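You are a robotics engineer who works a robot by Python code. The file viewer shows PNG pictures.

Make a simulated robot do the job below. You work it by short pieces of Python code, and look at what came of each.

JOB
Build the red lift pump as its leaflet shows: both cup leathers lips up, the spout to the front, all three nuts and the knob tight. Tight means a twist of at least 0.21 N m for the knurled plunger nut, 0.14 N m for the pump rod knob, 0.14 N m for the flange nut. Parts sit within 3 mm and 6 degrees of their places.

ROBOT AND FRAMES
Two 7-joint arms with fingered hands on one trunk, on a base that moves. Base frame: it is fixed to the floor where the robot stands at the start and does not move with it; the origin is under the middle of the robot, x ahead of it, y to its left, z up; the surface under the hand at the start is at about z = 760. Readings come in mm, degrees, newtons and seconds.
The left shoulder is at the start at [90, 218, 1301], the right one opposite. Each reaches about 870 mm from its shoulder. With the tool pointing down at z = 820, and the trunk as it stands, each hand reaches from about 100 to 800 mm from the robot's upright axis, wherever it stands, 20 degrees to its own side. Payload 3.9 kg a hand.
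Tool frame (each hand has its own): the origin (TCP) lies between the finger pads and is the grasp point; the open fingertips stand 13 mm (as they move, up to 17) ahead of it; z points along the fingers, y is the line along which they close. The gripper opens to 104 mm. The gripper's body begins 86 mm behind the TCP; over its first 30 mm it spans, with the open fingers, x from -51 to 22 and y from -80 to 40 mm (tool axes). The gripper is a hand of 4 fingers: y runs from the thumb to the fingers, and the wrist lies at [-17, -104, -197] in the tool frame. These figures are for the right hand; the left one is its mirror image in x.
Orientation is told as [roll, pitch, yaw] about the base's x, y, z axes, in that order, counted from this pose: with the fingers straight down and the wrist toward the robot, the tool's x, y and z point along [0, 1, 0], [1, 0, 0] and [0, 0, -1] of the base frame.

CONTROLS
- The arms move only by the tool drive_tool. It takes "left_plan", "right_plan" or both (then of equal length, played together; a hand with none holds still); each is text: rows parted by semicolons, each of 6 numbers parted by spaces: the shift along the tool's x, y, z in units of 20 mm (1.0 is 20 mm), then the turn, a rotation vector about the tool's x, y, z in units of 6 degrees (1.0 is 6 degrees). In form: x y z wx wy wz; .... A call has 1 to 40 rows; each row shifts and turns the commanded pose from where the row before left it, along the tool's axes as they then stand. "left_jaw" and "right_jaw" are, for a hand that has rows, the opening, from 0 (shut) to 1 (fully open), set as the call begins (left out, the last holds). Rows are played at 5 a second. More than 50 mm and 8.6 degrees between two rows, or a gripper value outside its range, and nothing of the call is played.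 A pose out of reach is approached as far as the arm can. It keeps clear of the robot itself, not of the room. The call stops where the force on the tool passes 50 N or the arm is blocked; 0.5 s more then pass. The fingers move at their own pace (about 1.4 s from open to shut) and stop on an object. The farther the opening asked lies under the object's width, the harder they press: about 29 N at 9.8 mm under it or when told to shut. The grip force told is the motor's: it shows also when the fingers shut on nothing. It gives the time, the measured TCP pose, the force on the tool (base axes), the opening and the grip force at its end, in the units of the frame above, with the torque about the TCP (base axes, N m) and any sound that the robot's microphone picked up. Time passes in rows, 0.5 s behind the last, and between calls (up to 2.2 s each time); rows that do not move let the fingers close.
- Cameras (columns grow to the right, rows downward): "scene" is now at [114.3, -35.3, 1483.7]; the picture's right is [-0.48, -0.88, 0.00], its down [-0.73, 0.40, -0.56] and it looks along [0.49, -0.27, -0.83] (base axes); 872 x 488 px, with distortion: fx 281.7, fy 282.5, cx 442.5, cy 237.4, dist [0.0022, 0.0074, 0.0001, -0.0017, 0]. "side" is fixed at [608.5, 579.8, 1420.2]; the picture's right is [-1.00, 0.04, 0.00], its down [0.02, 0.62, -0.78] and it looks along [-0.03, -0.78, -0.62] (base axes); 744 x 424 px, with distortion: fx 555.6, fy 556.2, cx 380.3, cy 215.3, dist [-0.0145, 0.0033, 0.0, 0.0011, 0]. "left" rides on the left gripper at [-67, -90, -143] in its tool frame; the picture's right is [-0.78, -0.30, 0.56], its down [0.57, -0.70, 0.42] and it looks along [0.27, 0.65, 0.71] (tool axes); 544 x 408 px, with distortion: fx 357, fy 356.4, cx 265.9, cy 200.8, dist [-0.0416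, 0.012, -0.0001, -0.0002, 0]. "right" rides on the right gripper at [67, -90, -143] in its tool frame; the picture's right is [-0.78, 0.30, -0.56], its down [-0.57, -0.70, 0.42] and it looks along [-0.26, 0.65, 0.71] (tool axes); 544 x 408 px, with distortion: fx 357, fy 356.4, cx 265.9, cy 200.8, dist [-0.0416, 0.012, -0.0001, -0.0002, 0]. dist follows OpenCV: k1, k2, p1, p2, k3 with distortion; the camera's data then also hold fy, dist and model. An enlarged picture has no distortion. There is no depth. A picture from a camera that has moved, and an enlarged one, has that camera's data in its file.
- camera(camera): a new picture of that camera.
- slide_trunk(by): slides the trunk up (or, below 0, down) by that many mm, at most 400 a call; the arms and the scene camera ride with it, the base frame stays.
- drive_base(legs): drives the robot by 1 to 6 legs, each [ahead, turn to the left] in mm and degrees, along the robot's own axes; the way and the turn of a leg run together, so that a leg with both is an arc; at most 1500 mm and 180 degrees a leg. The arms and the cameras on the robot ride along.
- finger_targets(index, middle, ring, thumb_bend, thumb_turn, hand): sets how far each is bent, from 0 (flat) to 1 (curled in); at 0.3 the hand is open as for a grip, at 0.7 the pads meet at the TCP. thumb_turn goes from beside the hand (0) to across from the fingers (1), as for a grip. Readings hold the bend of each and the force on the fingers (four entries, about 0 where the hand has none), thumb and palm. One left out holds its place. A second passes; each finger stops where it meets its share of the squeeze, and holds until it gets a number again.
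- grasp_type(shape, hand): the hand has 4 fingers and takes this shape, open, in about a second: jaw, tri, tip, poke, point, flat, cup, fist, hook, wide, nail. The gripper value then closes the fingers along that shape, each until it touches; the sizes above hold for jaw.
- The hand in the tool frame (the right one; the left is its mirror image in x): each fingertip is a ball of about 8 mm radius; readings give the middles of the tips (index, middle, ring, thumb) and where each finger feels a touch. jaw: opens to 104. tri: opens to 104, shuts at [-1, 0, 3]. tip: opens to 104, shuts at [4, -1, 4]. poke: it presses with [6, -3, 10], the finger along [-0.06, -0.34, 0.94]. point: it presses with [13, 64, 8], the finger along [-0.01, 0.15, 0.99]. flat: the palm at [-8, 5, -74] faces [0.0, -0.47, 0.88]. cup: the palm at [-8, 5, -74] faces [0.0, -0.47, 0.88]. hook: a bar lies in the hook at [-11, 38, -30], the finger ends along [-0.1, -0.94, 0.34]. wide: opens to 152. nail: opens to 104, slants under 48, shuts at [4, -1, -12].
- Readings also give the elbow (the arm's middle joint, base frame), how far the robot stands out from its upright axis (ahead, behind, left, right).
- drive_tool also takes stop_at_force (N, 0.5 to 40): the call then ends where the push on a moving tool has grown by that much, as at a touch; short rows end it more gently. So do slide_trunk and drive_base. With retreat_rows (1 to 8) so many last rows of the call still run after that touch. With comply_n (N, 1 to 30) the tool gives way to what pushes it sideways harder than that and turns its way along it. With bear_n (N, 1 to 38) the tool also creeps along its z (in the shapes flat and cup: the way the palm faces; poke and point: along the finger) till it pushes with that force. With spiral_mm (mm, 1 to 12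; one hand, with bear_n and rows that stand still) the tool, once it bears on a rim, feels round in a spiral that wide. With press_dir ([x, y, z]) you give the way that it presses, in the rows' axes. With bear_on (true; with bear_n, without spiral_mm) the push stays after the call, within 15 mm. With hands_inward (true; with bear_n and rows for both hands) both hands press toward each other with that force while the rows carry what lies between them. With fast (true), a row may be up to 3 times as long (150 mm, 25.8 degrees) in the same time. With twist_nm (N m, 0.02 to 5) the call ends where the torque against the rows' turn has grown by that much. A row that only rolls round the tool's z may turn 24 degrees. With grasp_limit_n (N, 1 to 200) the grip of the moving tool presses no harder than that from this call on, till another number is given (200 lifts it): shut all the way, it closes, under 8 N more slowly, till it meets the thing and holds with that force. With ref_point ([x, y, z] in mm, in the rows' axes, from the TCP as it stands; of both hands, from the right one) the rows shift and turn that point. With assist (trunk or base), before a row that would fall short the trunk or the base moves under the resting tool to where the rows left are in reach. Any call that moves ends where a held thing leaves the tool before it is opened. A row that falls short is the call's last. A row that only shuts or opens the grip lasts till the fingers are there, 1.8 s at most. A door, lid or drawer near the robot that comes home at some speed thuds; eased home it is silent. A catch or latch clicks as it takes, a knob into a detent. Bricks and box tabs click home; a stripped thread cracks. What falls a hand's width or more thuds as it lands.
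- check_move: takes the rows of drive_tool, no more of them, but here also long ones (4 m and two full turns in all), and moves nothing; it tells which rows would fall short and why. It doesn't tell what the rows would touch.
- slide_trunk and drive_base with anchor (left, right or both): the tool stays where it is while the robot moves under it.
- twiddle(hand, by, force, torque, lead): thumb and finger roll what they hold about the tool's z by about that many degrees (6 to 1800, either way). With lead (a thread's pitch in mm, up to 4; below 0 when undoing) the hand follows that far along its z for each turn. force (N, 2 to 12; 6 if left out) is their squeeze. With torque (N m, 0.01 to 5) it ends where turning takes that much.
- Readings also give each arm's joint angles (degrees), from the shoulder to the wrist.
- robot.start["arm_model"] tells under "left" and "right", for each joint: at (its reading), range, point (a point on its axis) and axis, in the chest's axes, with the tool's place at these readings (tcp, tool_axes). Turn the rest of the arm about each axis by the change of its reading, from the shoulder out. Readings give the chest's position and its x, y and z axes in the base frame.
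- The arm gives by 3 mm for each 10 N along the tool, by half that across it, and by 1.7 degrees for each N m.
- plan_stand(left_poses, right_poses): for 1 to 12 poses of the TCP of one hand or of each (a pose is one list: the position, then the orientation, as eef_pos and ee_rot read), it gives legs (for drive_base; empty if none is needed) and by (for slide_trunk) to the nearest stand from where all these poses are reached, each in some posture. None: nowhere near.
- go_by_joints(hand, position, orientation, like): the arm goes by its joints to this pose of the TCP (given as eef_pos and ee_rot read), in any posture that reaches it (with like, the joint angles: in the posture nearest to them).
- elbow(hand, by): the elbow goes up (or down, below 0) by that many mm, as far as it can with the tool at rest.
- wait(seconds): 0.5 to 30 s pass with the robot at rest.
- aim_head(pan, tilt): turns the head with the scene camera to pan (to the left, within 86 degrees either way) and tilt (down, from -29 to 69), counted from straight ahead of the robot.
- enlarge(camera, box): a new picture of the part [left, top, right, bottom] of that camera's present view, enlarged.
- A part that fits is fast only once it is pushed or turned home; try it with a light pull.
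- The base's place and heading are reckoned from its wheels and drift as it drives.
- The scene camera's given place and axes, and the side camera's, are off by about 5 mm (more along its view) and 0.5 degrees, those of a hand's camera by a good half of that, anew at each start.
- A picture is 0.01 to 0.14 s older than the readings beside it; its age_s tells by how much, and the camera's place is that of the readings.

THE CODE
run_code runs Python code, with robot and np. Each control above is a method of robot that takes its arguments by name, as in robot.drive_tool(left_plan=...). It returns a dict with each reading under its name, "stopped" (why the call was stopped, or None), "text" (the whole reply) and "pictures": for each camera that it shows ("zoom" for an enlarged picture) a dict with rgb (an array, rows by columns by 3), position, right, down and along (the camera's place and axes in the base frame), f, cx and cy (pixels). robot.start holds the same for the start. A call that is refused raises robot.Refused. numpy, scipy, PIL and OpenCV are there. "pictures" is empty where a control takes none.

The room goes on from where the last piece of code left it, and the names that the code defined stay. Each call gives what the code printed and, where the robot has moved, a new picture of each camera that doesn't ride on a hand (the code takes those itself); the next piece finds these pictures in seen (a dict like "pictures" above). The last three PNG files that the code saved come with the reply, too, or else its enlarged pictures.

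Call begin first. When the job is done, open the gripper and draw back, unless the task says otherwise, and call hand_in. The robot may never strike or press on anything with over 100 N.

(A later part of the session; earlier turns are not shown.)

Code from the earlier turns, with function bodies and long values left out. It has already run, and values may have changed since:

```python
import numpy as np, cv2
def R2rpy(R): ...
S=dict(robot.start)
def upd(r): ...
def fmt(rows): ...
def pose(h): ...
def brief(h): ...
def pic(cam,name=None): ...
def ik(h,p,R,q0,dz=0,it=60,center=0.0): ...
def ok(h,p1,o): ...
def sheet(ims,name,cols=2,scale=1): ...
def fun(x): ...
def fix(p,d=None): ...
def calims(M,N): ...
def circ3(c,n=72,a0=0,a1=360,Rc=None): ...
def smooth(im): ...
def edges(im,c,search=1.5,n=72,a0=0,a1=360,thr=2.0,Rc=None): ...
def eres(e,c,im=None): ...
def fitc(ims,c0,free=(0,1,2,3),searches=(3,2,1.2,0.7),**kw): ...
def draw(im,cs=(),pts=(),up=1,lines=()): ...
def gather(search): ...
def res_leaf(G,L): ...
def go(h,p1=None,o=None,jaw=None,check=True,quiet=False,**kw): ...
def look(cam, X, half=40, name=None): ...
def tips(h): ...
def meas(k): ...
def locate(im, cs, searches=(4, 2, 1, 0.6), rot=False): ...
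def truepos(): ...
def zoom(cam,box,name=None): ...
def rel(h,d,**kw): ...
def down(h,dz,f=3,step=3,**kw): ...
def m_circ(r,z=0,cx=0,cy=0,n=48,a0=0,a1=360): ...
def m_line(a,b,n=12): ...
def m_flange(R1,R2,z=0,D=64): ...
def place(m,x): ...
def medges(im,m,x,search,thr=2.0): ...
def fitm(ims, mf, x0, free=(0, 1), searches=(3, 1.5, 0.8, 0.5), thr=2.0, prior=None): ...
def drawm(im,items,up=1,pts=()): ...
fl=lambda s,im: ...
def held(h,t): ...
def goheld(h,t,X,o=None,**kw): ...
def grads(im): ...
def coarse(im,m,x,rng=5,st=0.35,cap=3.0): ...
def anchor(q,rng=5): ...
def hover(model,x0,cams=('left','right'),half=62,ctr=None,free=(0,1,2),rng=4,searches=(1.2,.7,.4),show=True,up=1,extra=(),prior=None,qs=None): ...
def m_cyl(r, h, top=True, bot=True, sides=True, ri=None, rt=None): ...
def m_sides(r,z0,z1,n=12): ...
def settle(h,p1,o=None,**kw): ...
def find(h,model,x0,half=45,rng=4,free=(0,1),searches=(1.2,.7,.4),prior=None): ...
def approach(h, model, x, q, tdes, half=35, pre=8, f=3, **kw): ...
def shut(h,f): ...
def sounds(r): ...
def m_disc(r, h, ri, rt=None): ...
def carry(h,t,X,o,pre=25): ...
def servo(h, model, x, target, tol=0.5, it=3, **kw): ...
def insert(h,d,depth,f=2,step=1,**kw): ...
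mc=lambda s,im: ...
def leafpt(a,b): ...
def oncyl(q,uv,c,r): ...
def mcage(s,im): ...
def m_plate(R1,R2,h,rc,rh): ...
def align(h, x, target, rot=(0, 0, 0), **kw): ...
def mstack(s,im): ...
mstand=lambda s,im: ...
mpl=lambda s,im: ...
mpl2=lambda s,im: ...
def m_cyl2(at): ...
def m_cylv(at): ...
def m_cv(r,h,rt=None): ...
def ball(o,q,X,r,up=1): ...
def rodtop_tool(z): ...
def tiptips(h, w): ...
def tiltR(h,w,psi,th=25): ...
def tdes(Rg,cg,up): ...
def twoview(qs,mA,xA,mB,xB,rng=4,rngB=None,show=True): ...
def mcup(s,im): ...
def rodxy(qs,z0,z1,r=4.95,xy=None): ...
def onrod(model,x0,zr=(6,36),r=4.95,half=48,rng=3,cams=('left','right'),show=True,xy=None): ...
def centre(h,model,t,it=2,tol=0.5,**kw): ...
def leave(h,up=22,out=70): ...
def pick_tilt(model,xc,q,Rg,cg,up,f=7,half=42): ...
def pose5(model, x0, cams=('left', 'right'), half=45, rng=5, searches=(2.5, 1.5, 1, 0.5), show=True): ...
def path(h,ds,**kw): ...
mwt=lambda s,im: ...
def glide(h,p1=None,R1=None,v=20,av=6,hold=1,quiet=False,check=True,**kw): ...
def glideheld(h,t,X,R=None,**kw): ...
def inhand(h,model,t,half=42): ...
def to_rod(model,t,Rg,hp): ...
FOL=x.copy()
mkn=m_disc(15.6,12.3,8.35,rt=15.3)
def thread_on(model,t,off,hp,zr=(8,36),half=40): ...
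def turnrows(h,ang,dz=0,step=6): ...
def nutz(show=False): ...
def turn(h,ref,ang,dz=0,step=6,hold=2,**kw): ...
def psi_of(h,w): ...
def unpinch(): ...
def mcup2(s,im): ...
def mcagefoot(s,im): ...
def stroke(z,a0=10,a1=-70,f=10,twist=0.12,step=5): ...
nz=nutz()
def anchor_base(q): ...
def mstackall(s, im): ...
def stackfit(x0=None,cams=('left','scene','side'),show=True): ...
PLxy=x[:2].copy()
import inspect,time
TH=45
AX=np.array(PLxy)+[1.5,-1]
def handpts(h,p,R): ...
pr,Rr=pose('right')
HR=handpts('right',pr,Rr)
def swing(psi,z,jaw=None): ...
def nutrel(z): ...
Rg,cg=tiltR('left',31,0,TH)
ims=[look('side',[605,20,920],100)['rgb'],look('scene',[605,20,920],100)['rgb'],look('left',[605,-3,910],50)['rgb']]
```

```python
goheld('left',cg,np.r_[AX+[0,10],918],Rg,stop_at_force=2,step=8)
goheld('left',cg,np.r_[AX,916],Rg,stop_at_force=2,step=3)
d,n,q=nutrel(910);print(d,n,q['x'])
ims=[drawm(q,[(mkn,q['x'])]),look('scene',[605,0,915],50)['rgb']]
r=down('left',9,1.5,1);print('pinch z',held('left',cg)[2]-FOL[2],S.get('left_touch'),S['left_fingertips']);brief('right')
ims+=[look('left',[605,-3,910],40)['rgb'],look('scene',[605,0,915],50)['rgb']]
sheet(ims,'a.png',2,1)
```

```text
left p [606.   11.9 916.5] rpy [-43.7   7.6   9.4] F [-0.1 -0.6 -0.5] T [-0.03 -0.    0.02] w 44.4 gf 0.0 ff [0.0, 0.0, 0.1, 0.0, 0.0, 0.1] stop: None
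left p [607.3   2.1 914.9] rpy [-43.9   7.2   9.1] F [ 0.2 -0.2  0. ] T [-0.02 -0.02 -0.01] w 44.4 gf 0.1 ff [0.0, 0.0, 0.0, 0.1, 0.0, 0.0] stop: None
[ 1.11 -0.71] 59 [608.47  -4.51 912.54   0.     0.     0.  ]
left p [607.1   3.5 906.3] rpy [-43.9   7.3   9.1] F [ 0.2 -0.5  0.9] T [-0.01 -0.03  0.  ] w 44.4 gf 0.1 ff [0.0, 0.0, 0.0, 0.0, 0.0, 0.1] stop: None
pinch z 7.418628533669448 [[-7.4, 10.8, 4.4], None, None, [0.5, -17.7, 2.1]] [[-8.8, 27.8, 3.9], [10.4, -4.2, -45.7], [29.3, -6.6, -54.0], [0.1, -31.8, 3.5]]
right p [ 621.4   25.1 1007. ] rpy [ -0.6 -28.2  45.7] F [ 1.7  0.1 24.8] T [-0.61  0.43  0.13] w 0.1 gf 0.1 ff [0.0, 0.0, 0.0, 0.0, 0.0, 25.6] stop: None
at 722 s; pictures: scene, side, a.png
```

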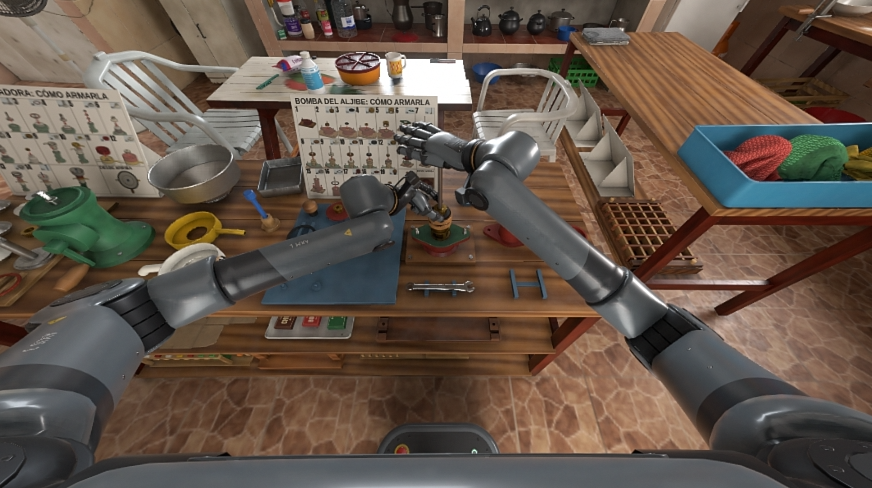

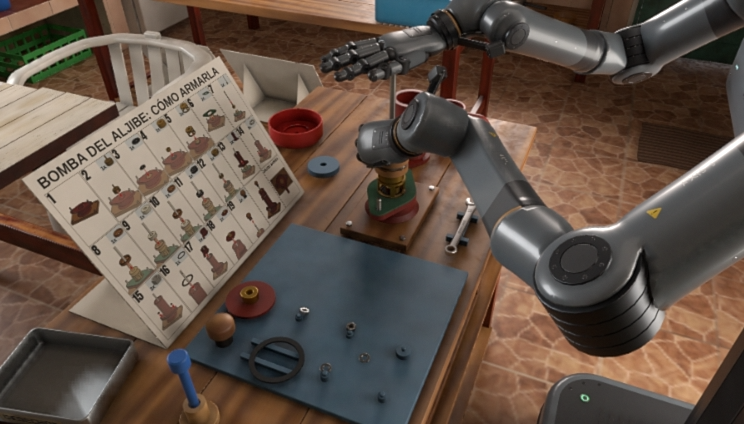

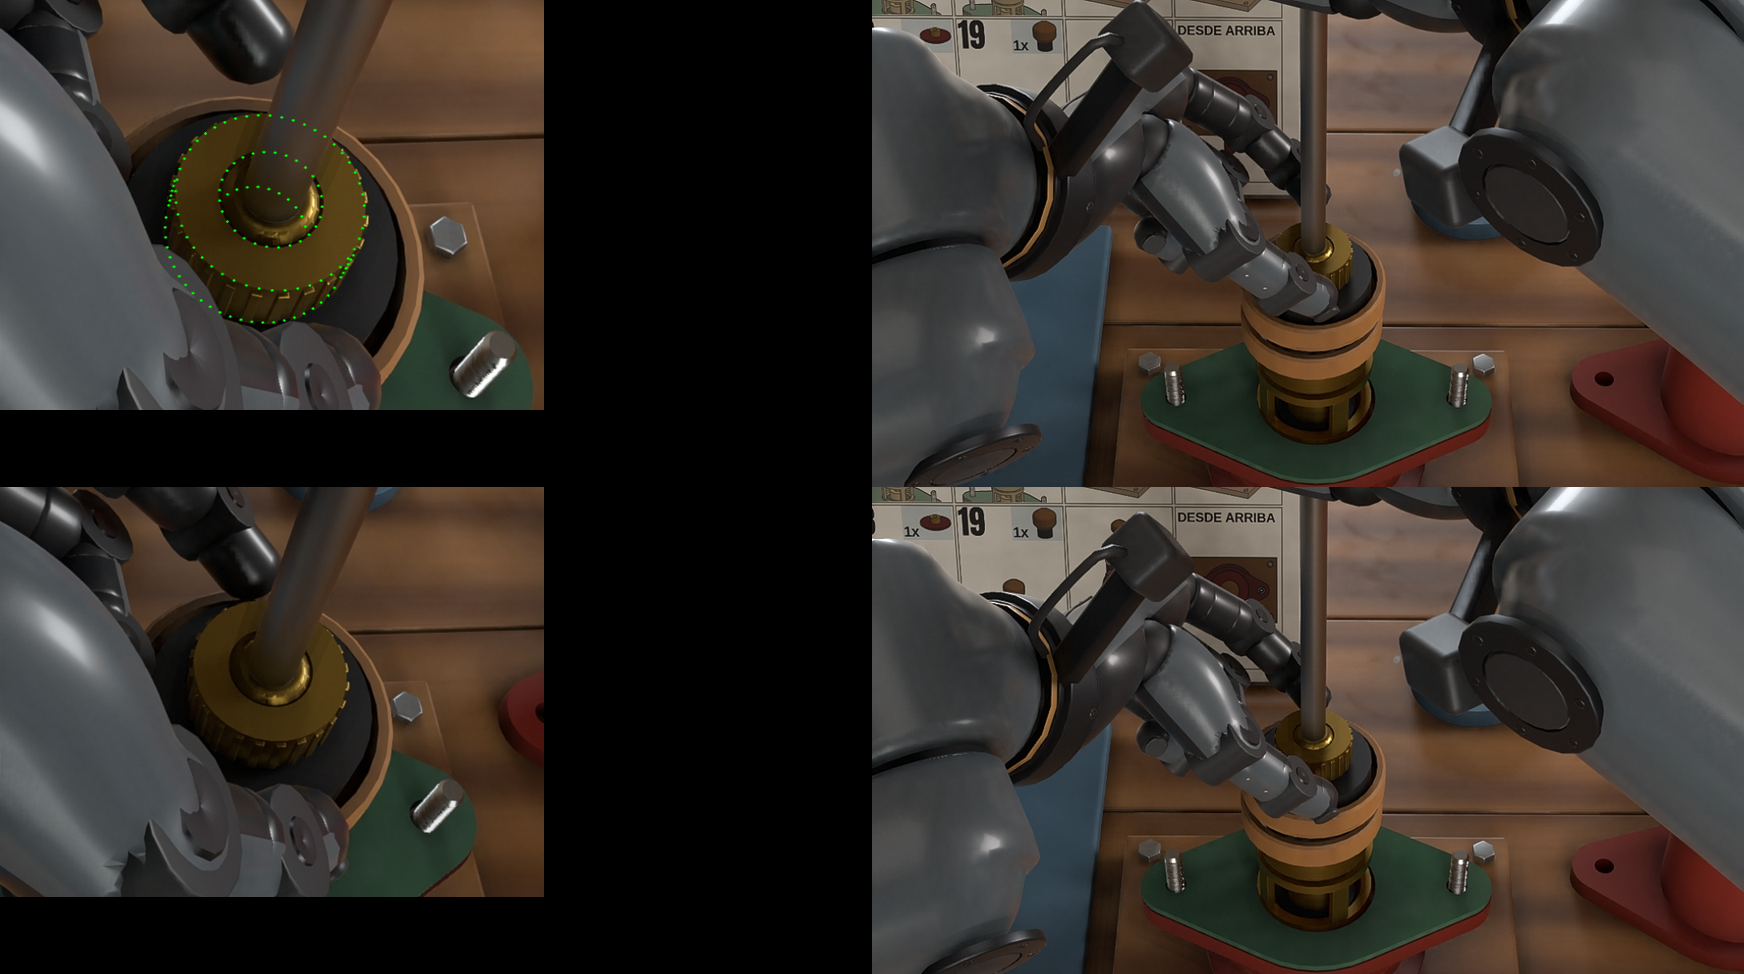

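```python
AX=np.array([608.3,-4.5])
ZP=FOL[2]+9.2
goheld('left',cg,np.r_[AX,ZP],Rg,step=2,hold=1)
d,n,q=nutrel(ZP);print(d,n,q['x'])
r=shut('left',10);print(S.get('left_touch'));brief('right')
ims=[look('left',[605,-3,910],40)['rgb'],look('scene',[605,0,915],40)['rgb']]
sheet(ims,'a.png',2,1)
```

```text
left p [606.6   0.6 909.1] rpy [-43.9   7.2   9.1] F [ 0.1  0.  -0.6] T [-0.01  0.03  0.  ] w 44.4 gf 0.1 ff [0.1, 0.0, 0.0, 0.0, 0.1, 0.1] stop: None
[1.34 1.55] 62 [608.78  -3.42 912.54   0.     0.     0.  ]
left p [607.    0.5 908.9] rpy [-43.9   7.2   9.1] F [-1.1 -0.2  0. ] T [ 0.    0.   -0.01] w 26.0 gf 6.0 ff [3.7, 0.0, 0.1, 0.1, 4.5, 0.1] stop: None
[[-8.9, 19.2, 3.4], [11.4, -3.9, -52.9], [29.5, -6.5, -60.6], [-0.2, -21.2, 2.9]]
[[-7.7, 14.2, 4.4], None, None, [-1.6, -13.7, 2.7]]
right p [ 621.3   25.1 1006.9] rpy [ -0.6 -28.2  45.7] F [ 3.   0.6 24.5] T [-0.6   0.46  0.07] w 0.1 gf 0.0 ff [0.1, 0.1, 0.0, 0.0, 0.0, 25.1] stop: None
at 725 s; pictures: scene, side, a.png
```

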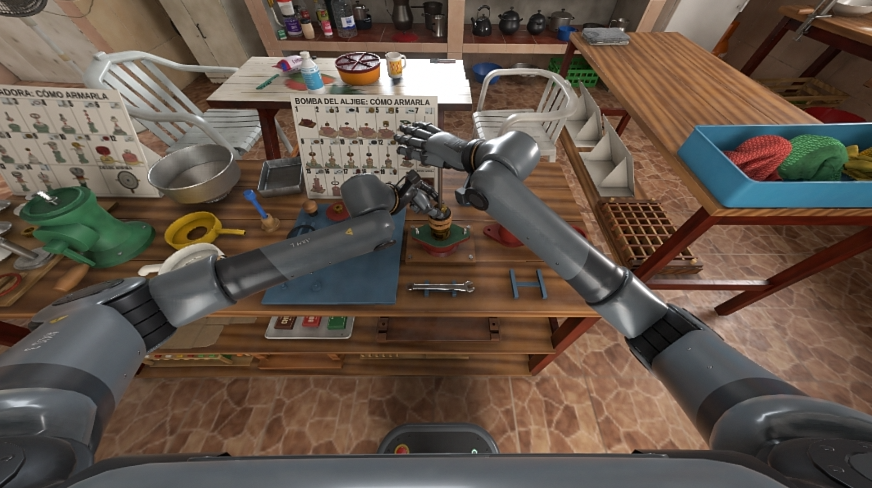

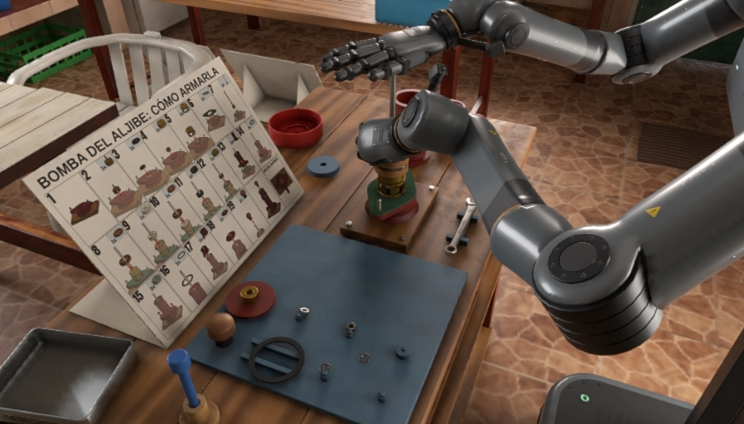

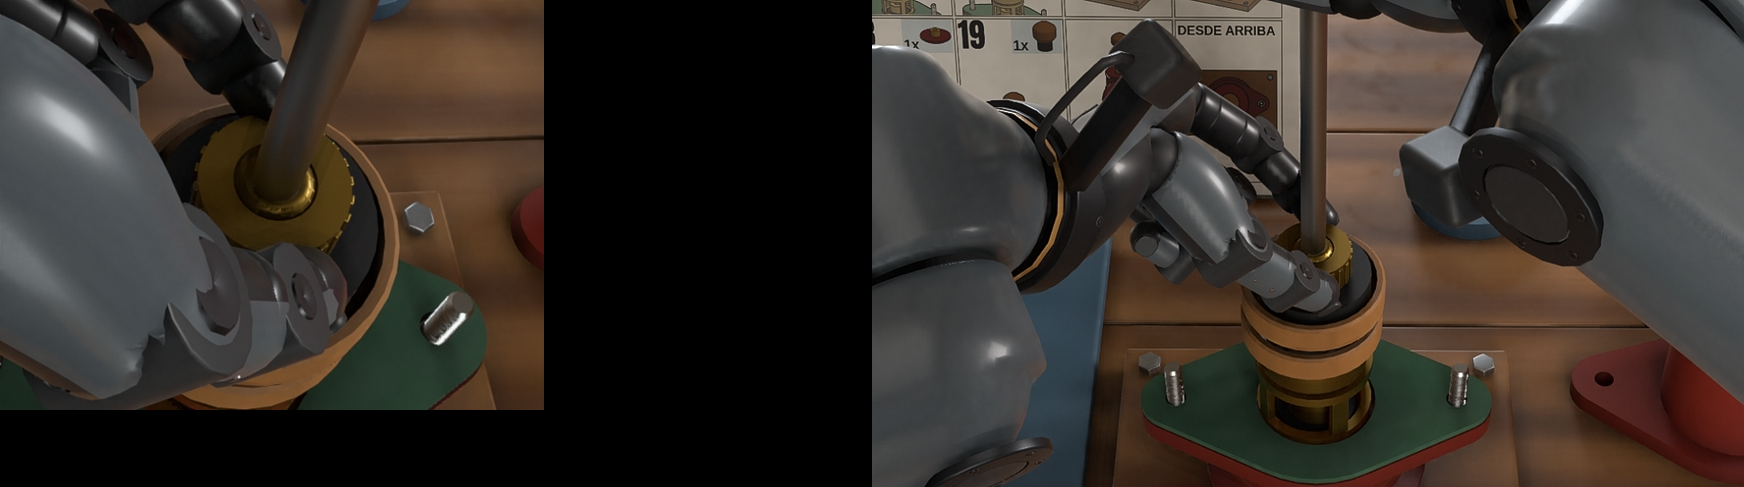

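```python
def ref():
    t=S['left_touch'];T=np.array(S['left_fingertips'])[[0,3]].mean(0)
    return T
def tw(ang,twist=0.15,step=5):
    T=ref();r=turn('left',T,ang,step=step,twist_nm=twist,hold=0)
    print('  psi',round(psi_of('left',31)),'pinch',(held('left',T)-np.r_[AX,FOL[2]]).round(1),S['left_fingertips'][0],S['left_fingertips'][3],S['left_touch'][0],S['left_touch'][3]);brief('right');return r
r=tw(-38)
ims=[look('left',[605,-3,910],40)['rgb'],look('scene',[605,0,890],60)['rgb']]
sheet(ims,'a.png',2,1)
```

```text
left p [613.6   7.7 912. ] rpy [-44.3   7.2  -8.3] F [1.3 8.  5.8] T [-0.03  0.03 -0.04] w 18.8 gf 9.5 ff [0.0, 0.1, 0.0, 0.0, 0.0, 0.0] stop: stopped in row 6 (right hand): the force on the tool passed its limit at 61 N (the readings are from after the stop); the commanded pose is now the measured one
  psi -18 pinch [ 3.7  6.9 13.6] [-7.4, 9.7, 2.1] [1.3, -11.8, 0.6] [-7.7, 14.2, 4.4] [-1.6, -13.7, 2.7]
right p [ 622.3   25.4 1003.5] rpy [ -1.  -27.4  46. ] F [-0.6 -1.8  4. ] T [-0.04  0.02  0.04] w 0.1 gf 0.0 ff [0.0, 0.0, 0.0, 0.0, 0.1, 4.0] stop: stopped in row 6 (right hand): the force on the tool passed its limit at 61 N (the readings are from after the stop); the commanded pose is now the measured one
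at 726 s; hardest force stop 61 N; pictures: scene, side, a.png
```

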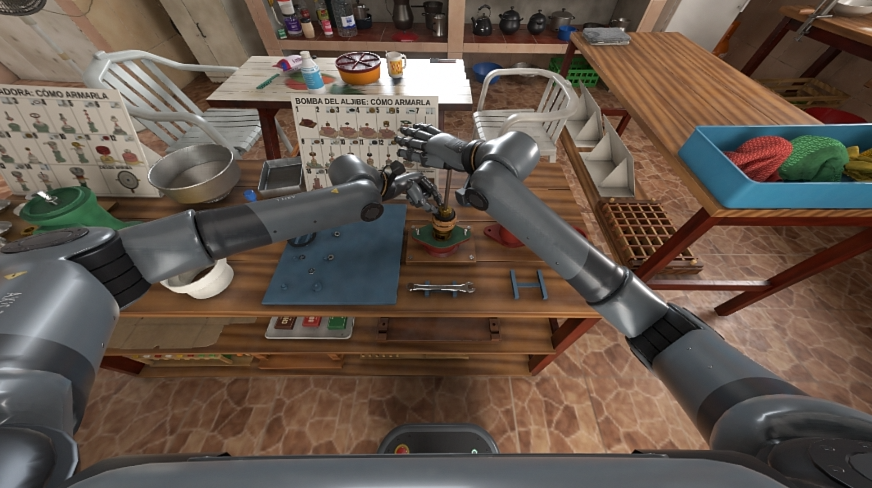

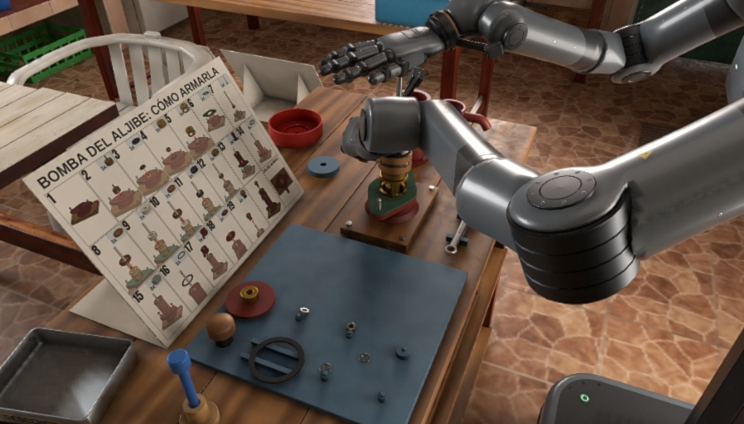

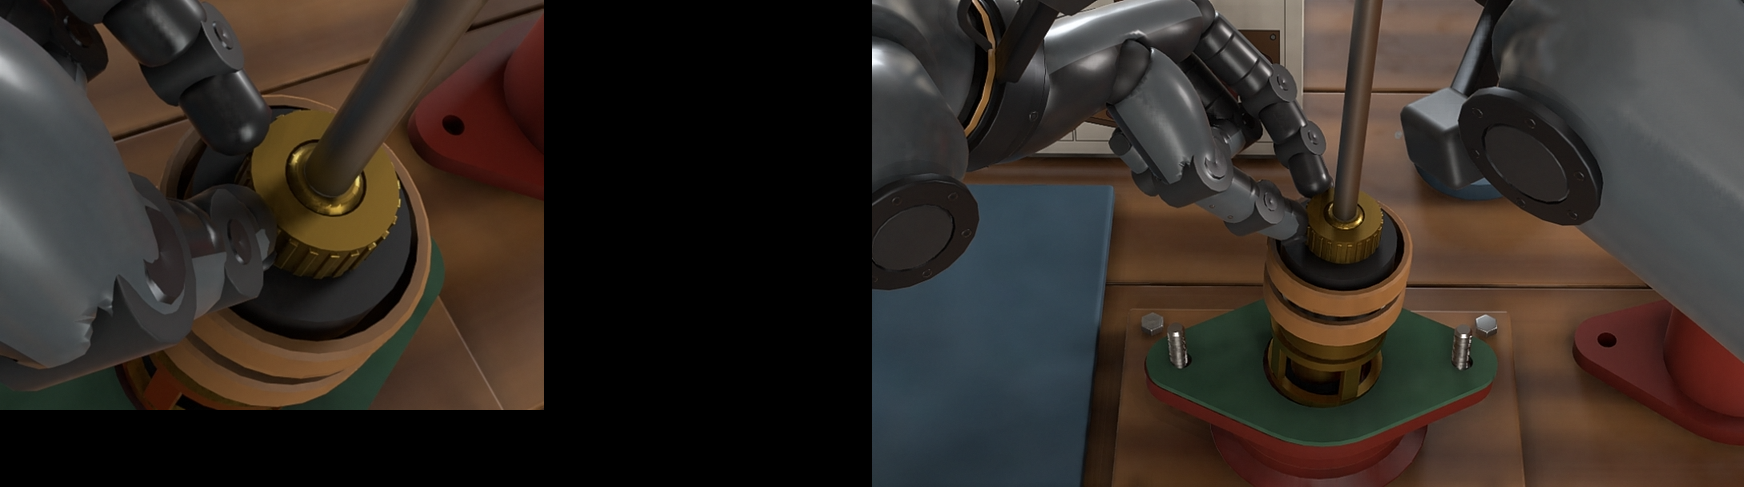

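```python
print(S['text'])
print(S['chest position'])
ims=[look('side',[605,20,1020],130)['rgb'],look('scene',[605,20,1040],120)['rgb'],look('scene',[605,0,900],120)['rgb'],pic('right')['rgb'],pic('left')['rgb']]
sheet(ims,'a.png',2,1)
```

```text
clock: 726.4
left_eef_pos: [563.7, -242.6, 912.0]
left_ee_rot: [-44.3, 7.2, -32.3]
left_contact_force: [4.5, 6.8, 5.8]
left_torque: [-0.01, 0.04, -0.04]
left_gripper_width: 18.8
left_finger_force: 9.5
left_shape: tip
left_bend: [0.7, 1.0, 1.0, 0.63, 1.0]
left_finger forces: [0.0, 0.1, 0.0, 0.0, 0.0, 0.0]
left_fingertips: [[-7.4, 9.7, 2.1], [11.3, -1.5, -56.9], [29.2, -5.6, -63.9], [1.3, -11.8, 0.6]]
left_joint angles: [53.2, 52.0, -68.6, 99.6, 65.8, -28.8, 69.7]
left_elbow: [433.2, 245.7, 1124.8]
right_eef_pos: [578.8, -229.9, 1003.5]
right_ee_rot: [-1.0, -27.4, 22.0]
right_contact_force: [-1.3, -1.4, 4.0]
right_torque: [-0.03, 0.03, 0.04]
right_gripper_width: 0.1
right_finger_force: 0.0
right_shape: flat
right_bend: [0.01, 0.0, 0.01, 0.7, 0.01]
right_finger forces: [0.0, 0.0, 0.0, 0.0, 0.1, 4.0]
right_fingertips: [[15.8, 93.3, -20.5], [-11.1, 105.7, -19.4], [-39.3, 97.0, -24.4], [43.0, 55.3, -45.9]]
right_joint angles: [32.3, 29.1, -36.0, 109.1, 34.7, -48.6, 10.9]
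right_elbow: [96.5, -403.0, 1009.7]
left joints allow a turn about the tool's z of: [10.0, -40.0]
trunk travel left (down, up): [-665.0, 275.0]
robot x, y, heading: [0.1, 2.2, -24.0]
stands out: [714.0, 242.0, 468.0, 404.0]
chest position: [-1.4, 1.6, 1212.2]
chest axes: [[0.9142, -0.4052, 0.0012], [0.4052, 0.9142, -0.0013], [-0.0006, 0.0017, 1.0]]
head pan, tilt: [-0.1, 52.1]
stops so far: 1, the hardest at 61 N
stopped in row 6 (right hand): the force on the tool passed its limit at 61 N (the readings are from after the stop); the commanded pose is now the measured one
[-1.4, 1.6, 1212.2]
at 726 s; pictures: a.png
```

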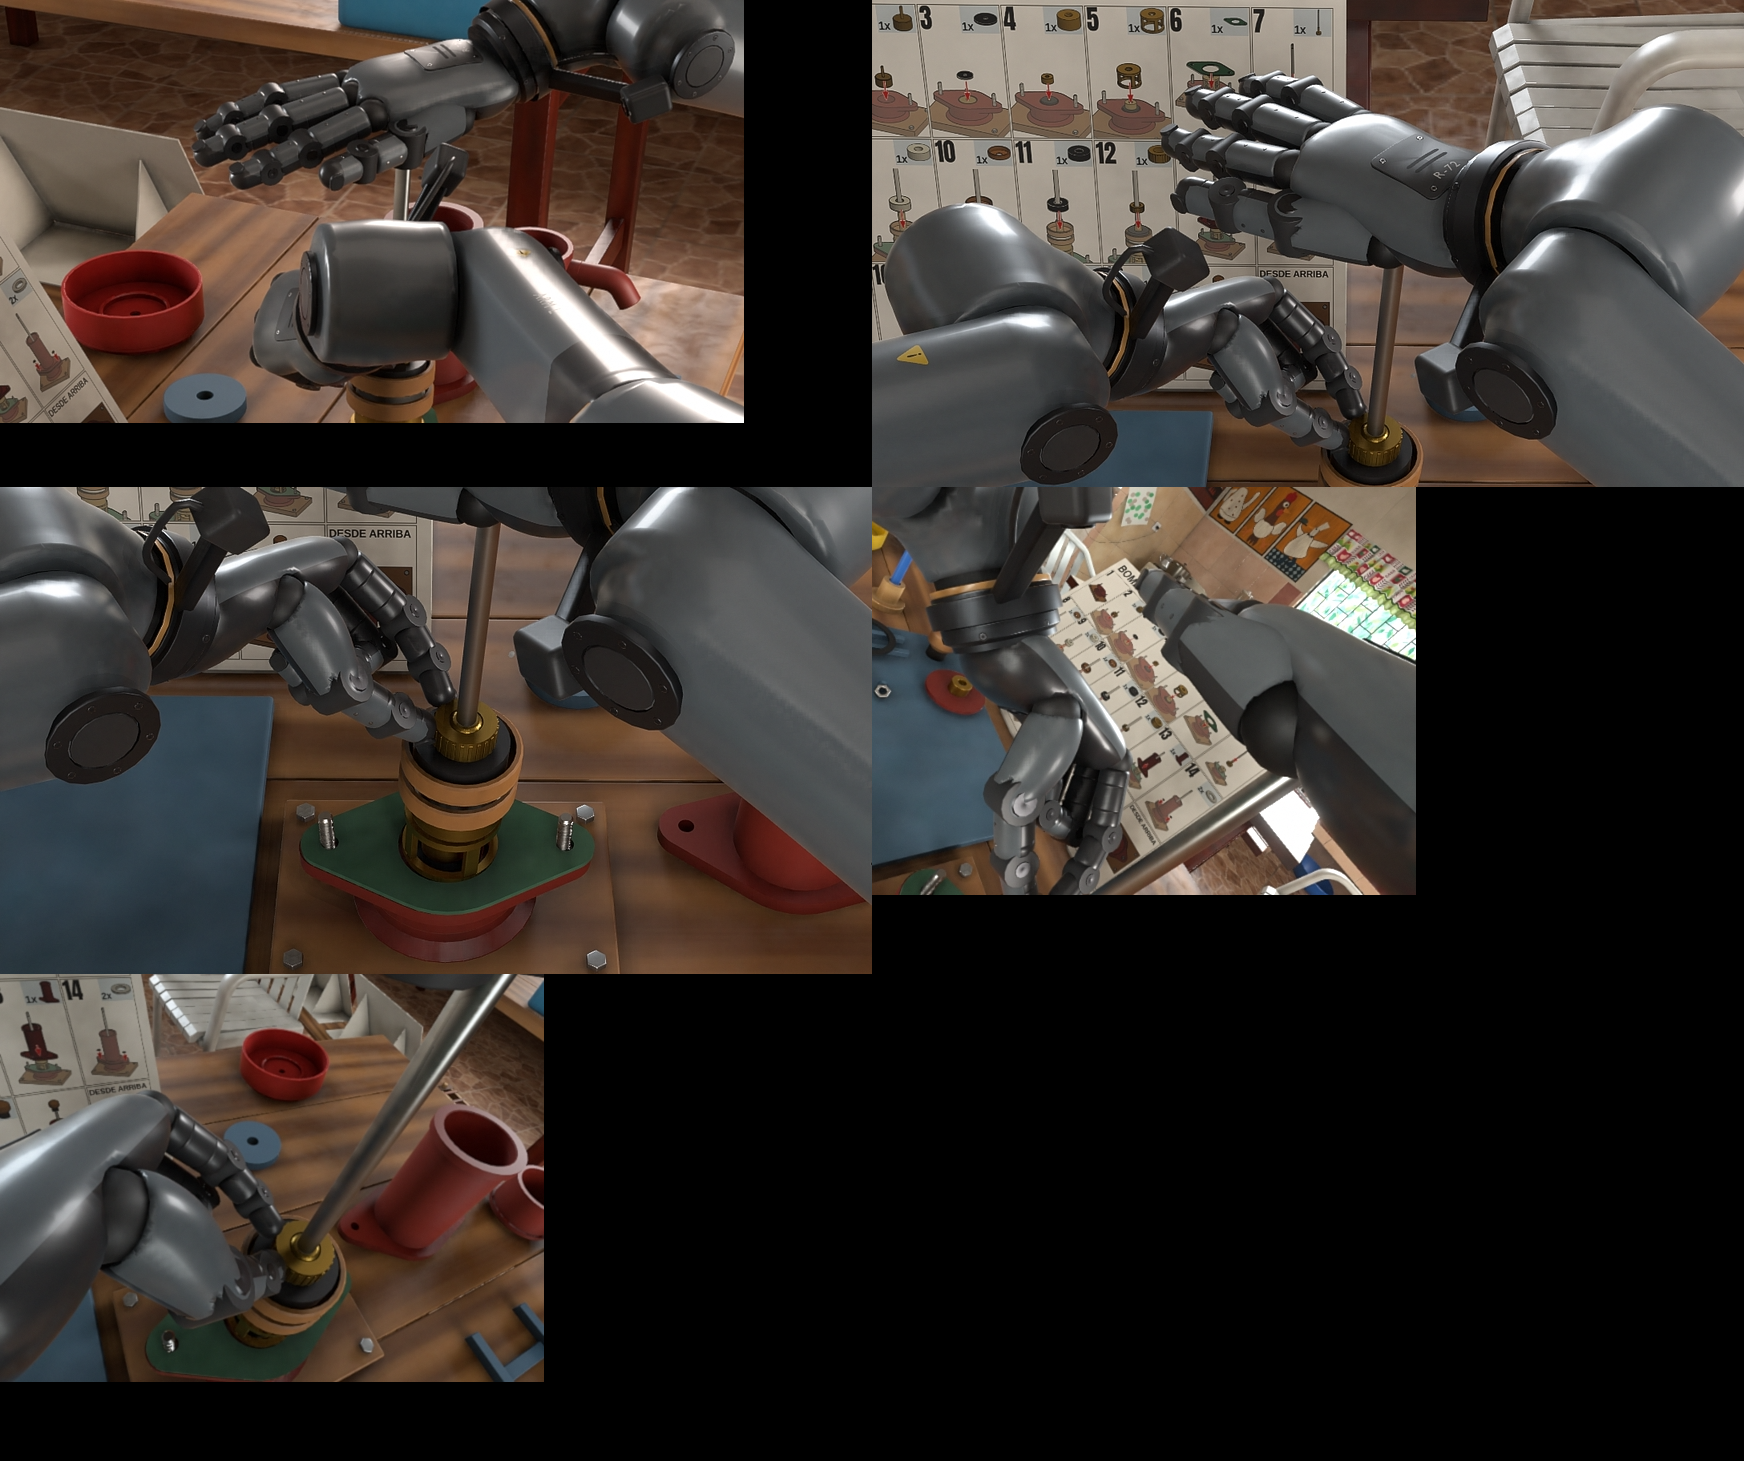

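```python
upd(robot.wait(seconds=0.6));brief('left');brief('right')
print([ (j['range']) for j in robot.start['arm_model']['left']['joints']] if 'joints' in robot.start['arm_model']['left'] else robot.start['arm_model']['left'])
ims=[look('scene',[605,-3,850],50)['rgb'],look('side',[605,-3,850],50)['rgb'],look('left',[605,-3,850],60)['rgb'],look('right',[605,-10,1070],40)['rgb']]
sheet(ims,'a.png',2,1)
```

```text
left p [613.3   8.  912.6] rpy [-44.3   7.2  -8.5] F [ 0.9 10.3  7.9] T [-0.01  0.12 -0.12] w 9.0 gf 0.0 ff [0.0, 0.1, 0.0, 0.0, 0.0, 0.0] stop: None
right p [ 622.1   25.4 1003.8] rpy [ -0.8 -27.7  46. ] F [ 0.3 -2.5  3.3] T [-0.02  0.08  0.05] w 0.1 gf 0.0 ff [0.0, 0.1, 0.0, 0.0, 0.0, 4.4] stop: None
{'at': [76.78, 38.0, -61.7, 87.63, -129.03, 80.16, -116.18], 'range': [[-66.0, 170.0], [-23.0, 147.0], [-147.0, 147.0], [2.0, 144.0], [-164.0, 164.0], [-115.0, 115.0], [-172.0, 172.0]], 'point': [[69.8, 153.7, 0.1], [89.8, 218.5, 15.2], [168.7, 253.4, 6.6], [365.2, 308.0, -9.6], [440.9, 224.7, 0.9], [501.1, -7.4, -3.3], [534.2, -7.4, -47.2]], 'axis': [[0.0, -0.9554, -0.2954], [0.2285, -0.2876, 0.9301], [-0.91, -0.4025, 0.0991], [-0.0373, -0.1587, -0.9866], [-0.4501, 0.8842, -0.1252], [0.7166, 0.4413, 0.5402], [-0.6019, -0.0001, 0.7985]], 'slides': [False, False, False, False, False, False, False], 'tcp': [605.6, -24.2, -199.8], 'tool_axes': [[-0.0002, 1.0, -0.0001], [1.0, 0.0002, 0.0002], [0.0002, -0.0001, -1.0]]}
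at 727 s; pictures: scene, side, a.png
```

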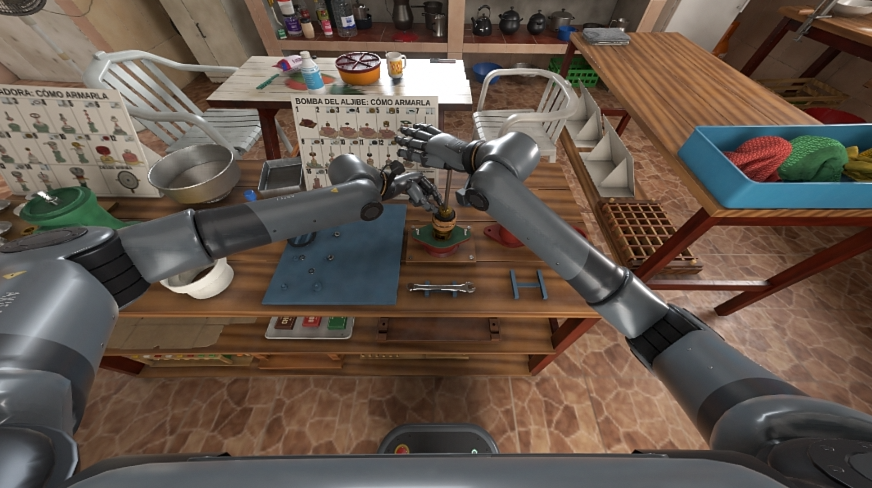

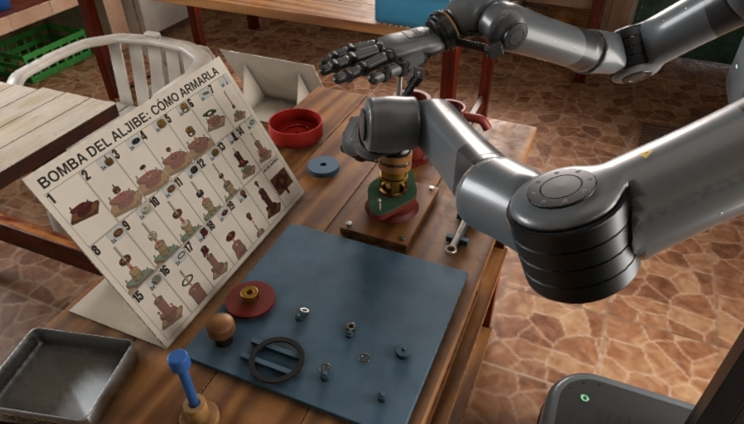

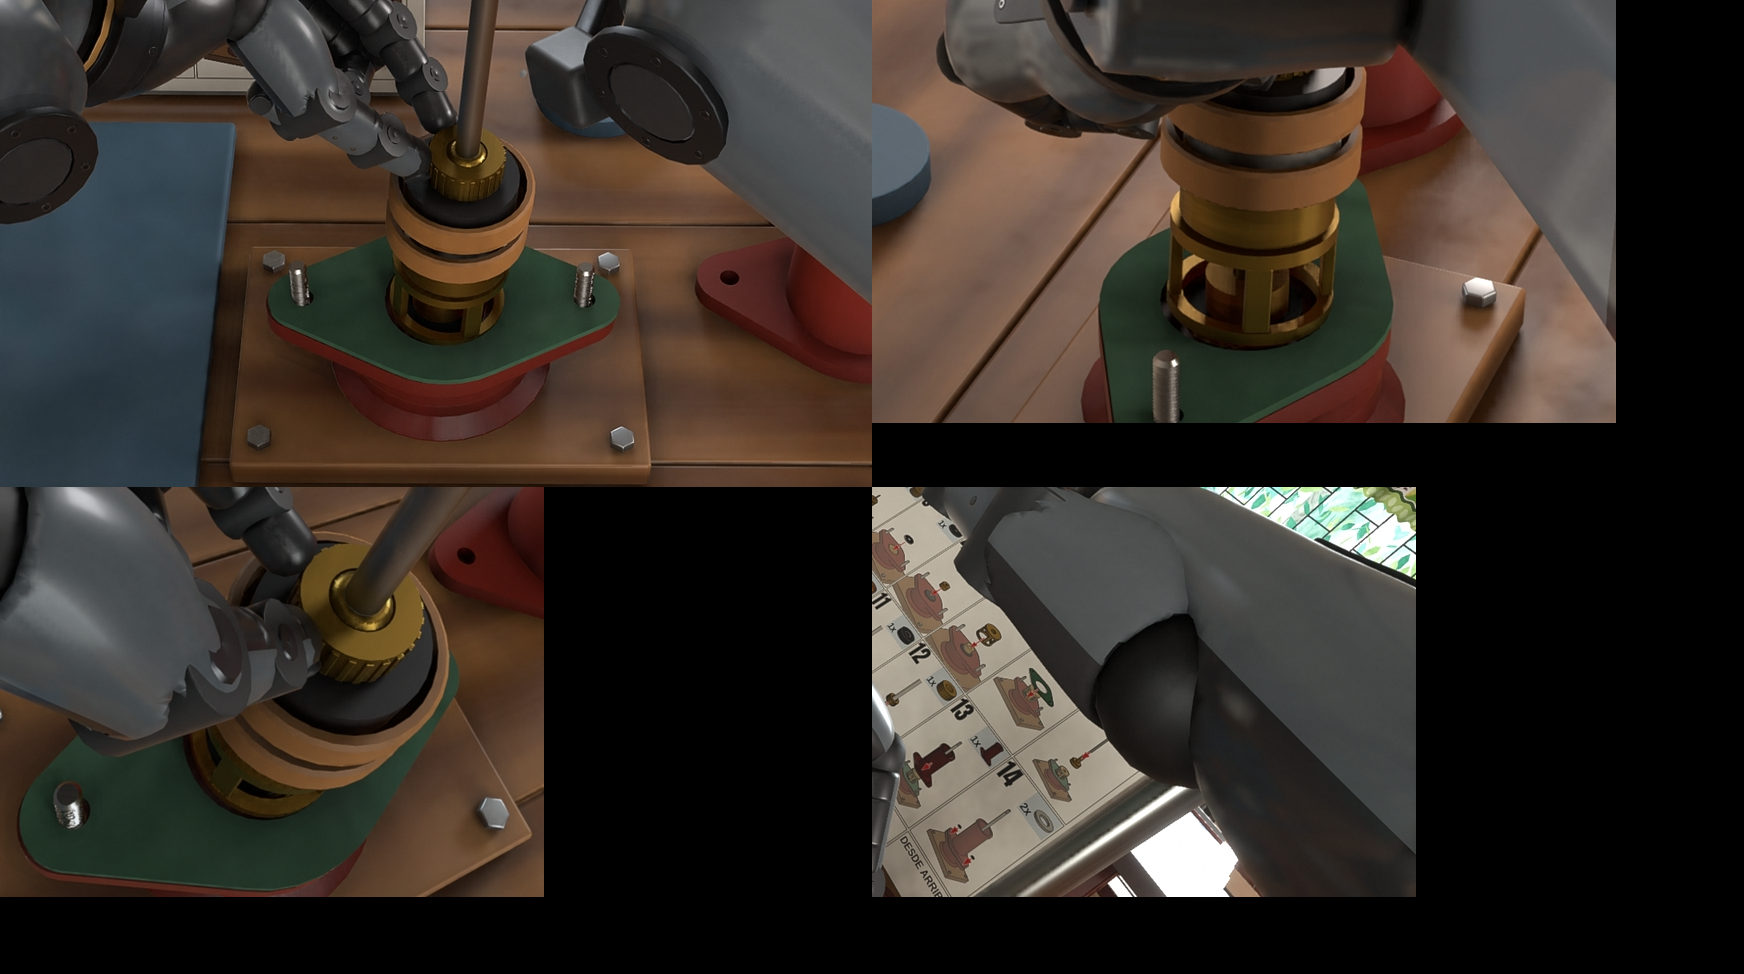

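```python
p,R=pose('left')
glide('left',p+[0,8,5],R,v=1.5,check=False);brief('right')
p,R=pose('left')
glide('left',p+[0,25,12],R,v=5,check=False);brief('right');print(S['chest position'],S['left_joint angles'])
x=stackfit(show=False)
ims=[look('scene',[605,-3,900],90)['rgb'],look('side',[605,-3,850],50)['rgb'],look('left',[605,-3,850],60)['rgb'],look('right',[605,-10,1070],40)['rgb']]
sheet(ims,'a.png',2,1)
```

```text
left p [612.5  12.1 915. ] rpy [-44.1   7.2  -8.2] F [3.7 2.  2.5] T [-0.03 -0.03  0.04] w 0.2 gf 5.2 ff [7.4, 0.1, 0.0, 0.1, 0.0, 0.0] stop: None
right p [ 622.2   26.5 1002.7] rpy [ -1.  -27.6  45.9] F [-1.3  0.1  3.8] T [-0.16  0.03 -0.06] w 0.1 gf 0.1 ff [0.0, 0.0, 0.1, 0.0, 0.0, 4.5] stop: None
left p [609.   36.5 927.8] rpy [-44.1   7.2  -8.2] F [ 0.8  0.5 -0.3] T [ 0.02 -0.06  0.02] w 0.2 gf 9.8 ff [0.1, 0.1, 0.0, 0.1, 0.0, 0.0] stop: None
right p [ 622.8   24.1 1002.1] rpy [ -0.7 -27.6  45.9] F [1.  0.4 3.3] T [-0.17  0.07  0.  ] w 0.1 gf 0.0 ff [0.0, 0.0, 0.0, 0.0, 0.0, 3.8] stop: None
[0.3, 0.4, 1212.5] [52.9, 57.6, -67.1, 103.3, 71.2, -29.1, 66.0]
  stack foot [-1.98 -0.57 -0.42] tilt [0.84 0.87] (218, 0.18) [90, 126, 88]
at 733 s; pictures: scene, side, a.png
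```

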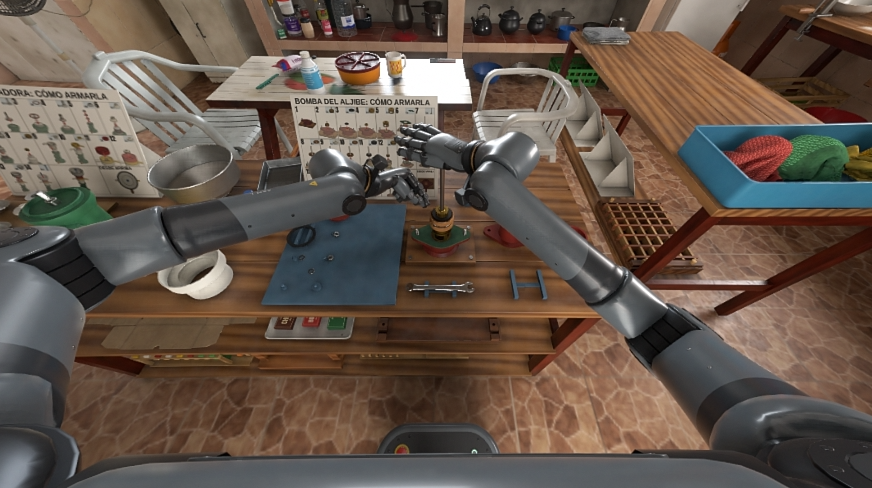

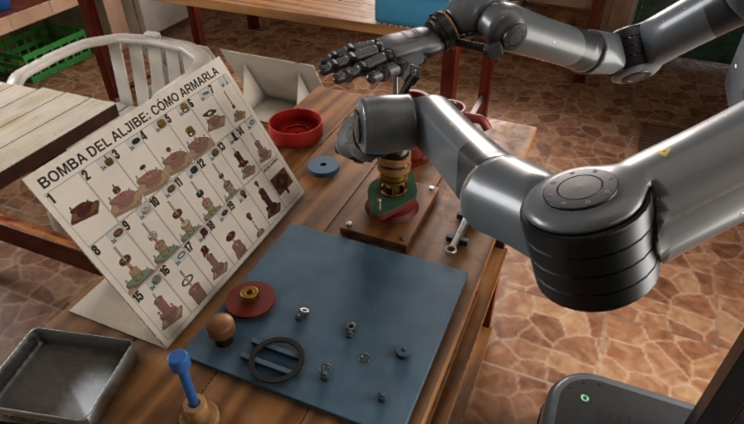

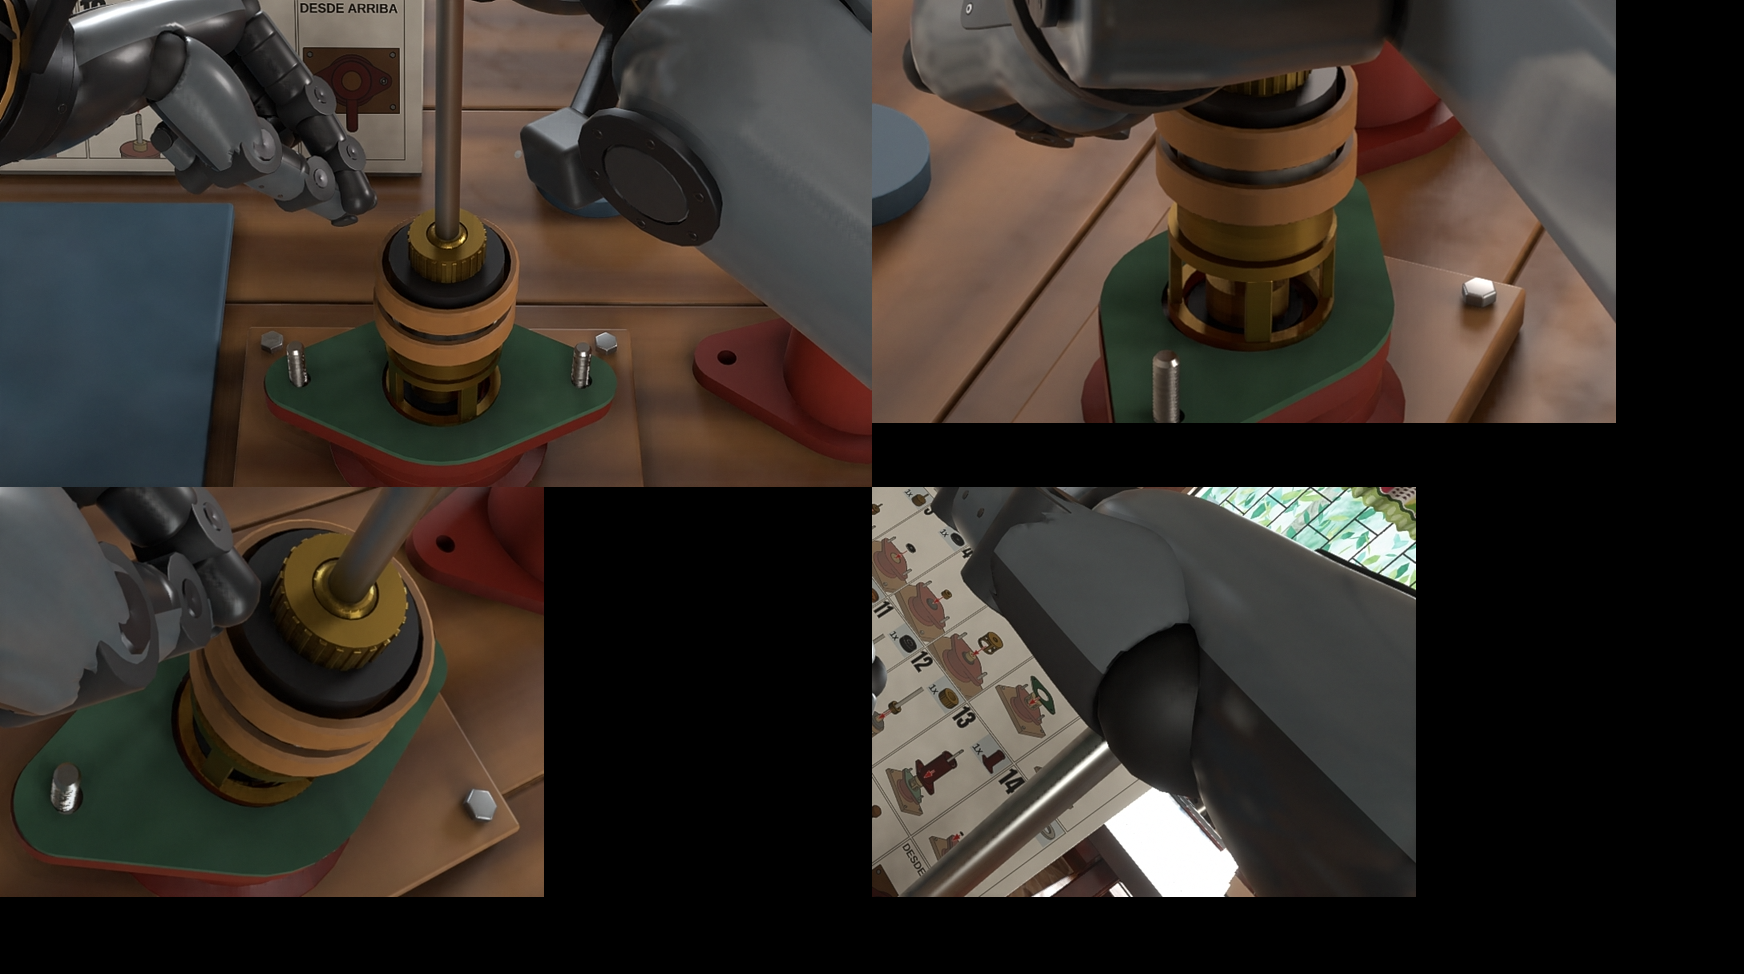

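```python
p,R=pose('right');glide('right',p+[0,0,14],R,v=3,check=False)
pr,Rr=pose('right');HR=[a for i,a in enumerate(handpts('right',pr-[0,0,10],Rr)) if i!=5]
q0=np.array(S['left_joint angles'])
for th in (45,60,75):
  for psi in (80,60,40,20,0,-20):
    Rg,cg=tiltR('left',31,psi,th);p=np.r_[AX,909]-Rg@cg
    HL=handpts('left',p,Rg)
    d=min(np.linalg.norm(a-b)-r-s for a,r in HL for b,s in HR)
    q,e,m,pts=ik('left',p,Rg,q0,0,center=0.3)
    print(th,psi,R2rpy(Rg).round(0),'gap',round(d),q.round(0),round(e,1),round(m),'elbow',np.round(pts[3]),'wrist',HL[1][0].round(0))
```

```text
right p [ 623.    23.  1013.6] rpy [ -0.5 -27.7  45.8] F [-0.4  1.   0.2] T [-0.02 -0.01 -0.01] w 0.1 gf 0.0 ff [0.1, 0.0, 0.1, 0.0, 0.0, 0.1] stop: None
45 80 [-44.   8.  89.] gap -37 [ 23. -16. -35.  75. -48. -96. 145.] 0.0 7 elbow [192. 119. 969.] wrist [ 453.  -88. 1051.]
45 60 [-44.   8.  69.] gap -29 [ 16.  -7. -38.  89. -40. -84. 128.] 0.0 16 elbow [171. 165. 946.] wrist [ 434.  -30. 1051.]
45 40 [-44.   8.  49.] gap -10 [ 14.   3. -38. 100. -24. -73. 111.] 0.0 26 elbow [167. 216. 938.] wrist [ 436.   31. 1051.]
45 20 [-44.   8.  29.] gap 4 [ 17.  15. -37. 105.  -1. -64.  95.] 0.0 38 elbow [184. 276. 950.] wrist [ 458.   88. 1051.]
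45 0 [-44.   8.   9.] gap 22 [ 26.  30. -40. 104.  28. -54.  80.] 0.0 40 elbow [223. 341. 992.] wrist [ 499.  134. 1051.]
45 -20 [-44.   8. -11.] gap 23 [ 39.  41. -48.  98.  63. -44.  55.] 0.0 46 elbow [ 270.  374. 1055.] wrist [ 553.  163. 1051.]
60 80 [-59.  10.  87.] gap -9 [ 16. -13. -39.  77. -58. -85. 158.] 0.0 10 elbow [164. 135. 952.] wrist [ 421.  -83. 1011.]
60 60 [-59.  10.  67.] gap -20 [  8.  -5. -39.  91. -50. -68. 141.] 0.0 18 elbow [132. 178. 933.] wrist [ 406.  -14. 1011.]
60 40 [-59.  10.  47.] gap -2 [  5.   2. -35. 100. -30. -54. 118.] 0.0 25 elbow [121. 215. 927.] wrist [ 415.   56. 1011.]
60 20 [-59.  10.  27.] gap 32 [  9.  13. -32. 105.   1. -47.  95.] 0.0 36 elbow [144. 271. 936.] wrist [ 447.  118. 1011.]
60 0 [-59.  10.   7.] gap 51 [ 20.  30. -36. 103.  39. -40.  76.] 0.0 41 elbow [198. 344. 980.] wrist [ 499.  166. 1011.]
60 -20 [-59.  10. -13.] gap 45 [ 32.  35. -36.  92.  79. -45.  41.] 0.0 52 elbow [ 251.  356. 1022.] wrist [ 564.  193. 1011.]
75 80 [-74.  11.  84.] gap 5 [ 11. -12. -39.  73. -73. -74. 172.] 12.3 0 elbow [142. 144. 943.] wrist [401. -79. 962.]
75 60 [-74.  11.  64.] gap 3 [  3.  -3. -38.  88. -65. -52. 162.] 0.0 10 elbow [108. 189. 927.] wrist [388.  -4. 962.]
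75 40 [-74.  11.  44.] gap 31 [ -4.  -6. -29.  96. -39. -30. 124.] 0.0 17 elbow [ 77. 179. 926.] wrist [402.  72. 962.]
75 20 [-74.  11.  24.] gap 69 [  4.   9. -29. 102.   8. -30.  92.] 0.0 32 elbow [115. 257. 928.] wrist [440. 138. 962.]
75 0 [-74.  11.   4.] gap 82 [ 19.  33. -37. 100.  57. -25.  69.] 0.0 44 elbow [192. 357. 983.] wrist [499. 187. 962.]
75 -20 [-74.  11. -16.] gap 77 [ 27.  23. -22.  83.  89. -53.  28.] 0.0 46 elbow [234. 315. 987.] wrist [571. 213. 962.]
at 734 s; pictures: scene, side
```

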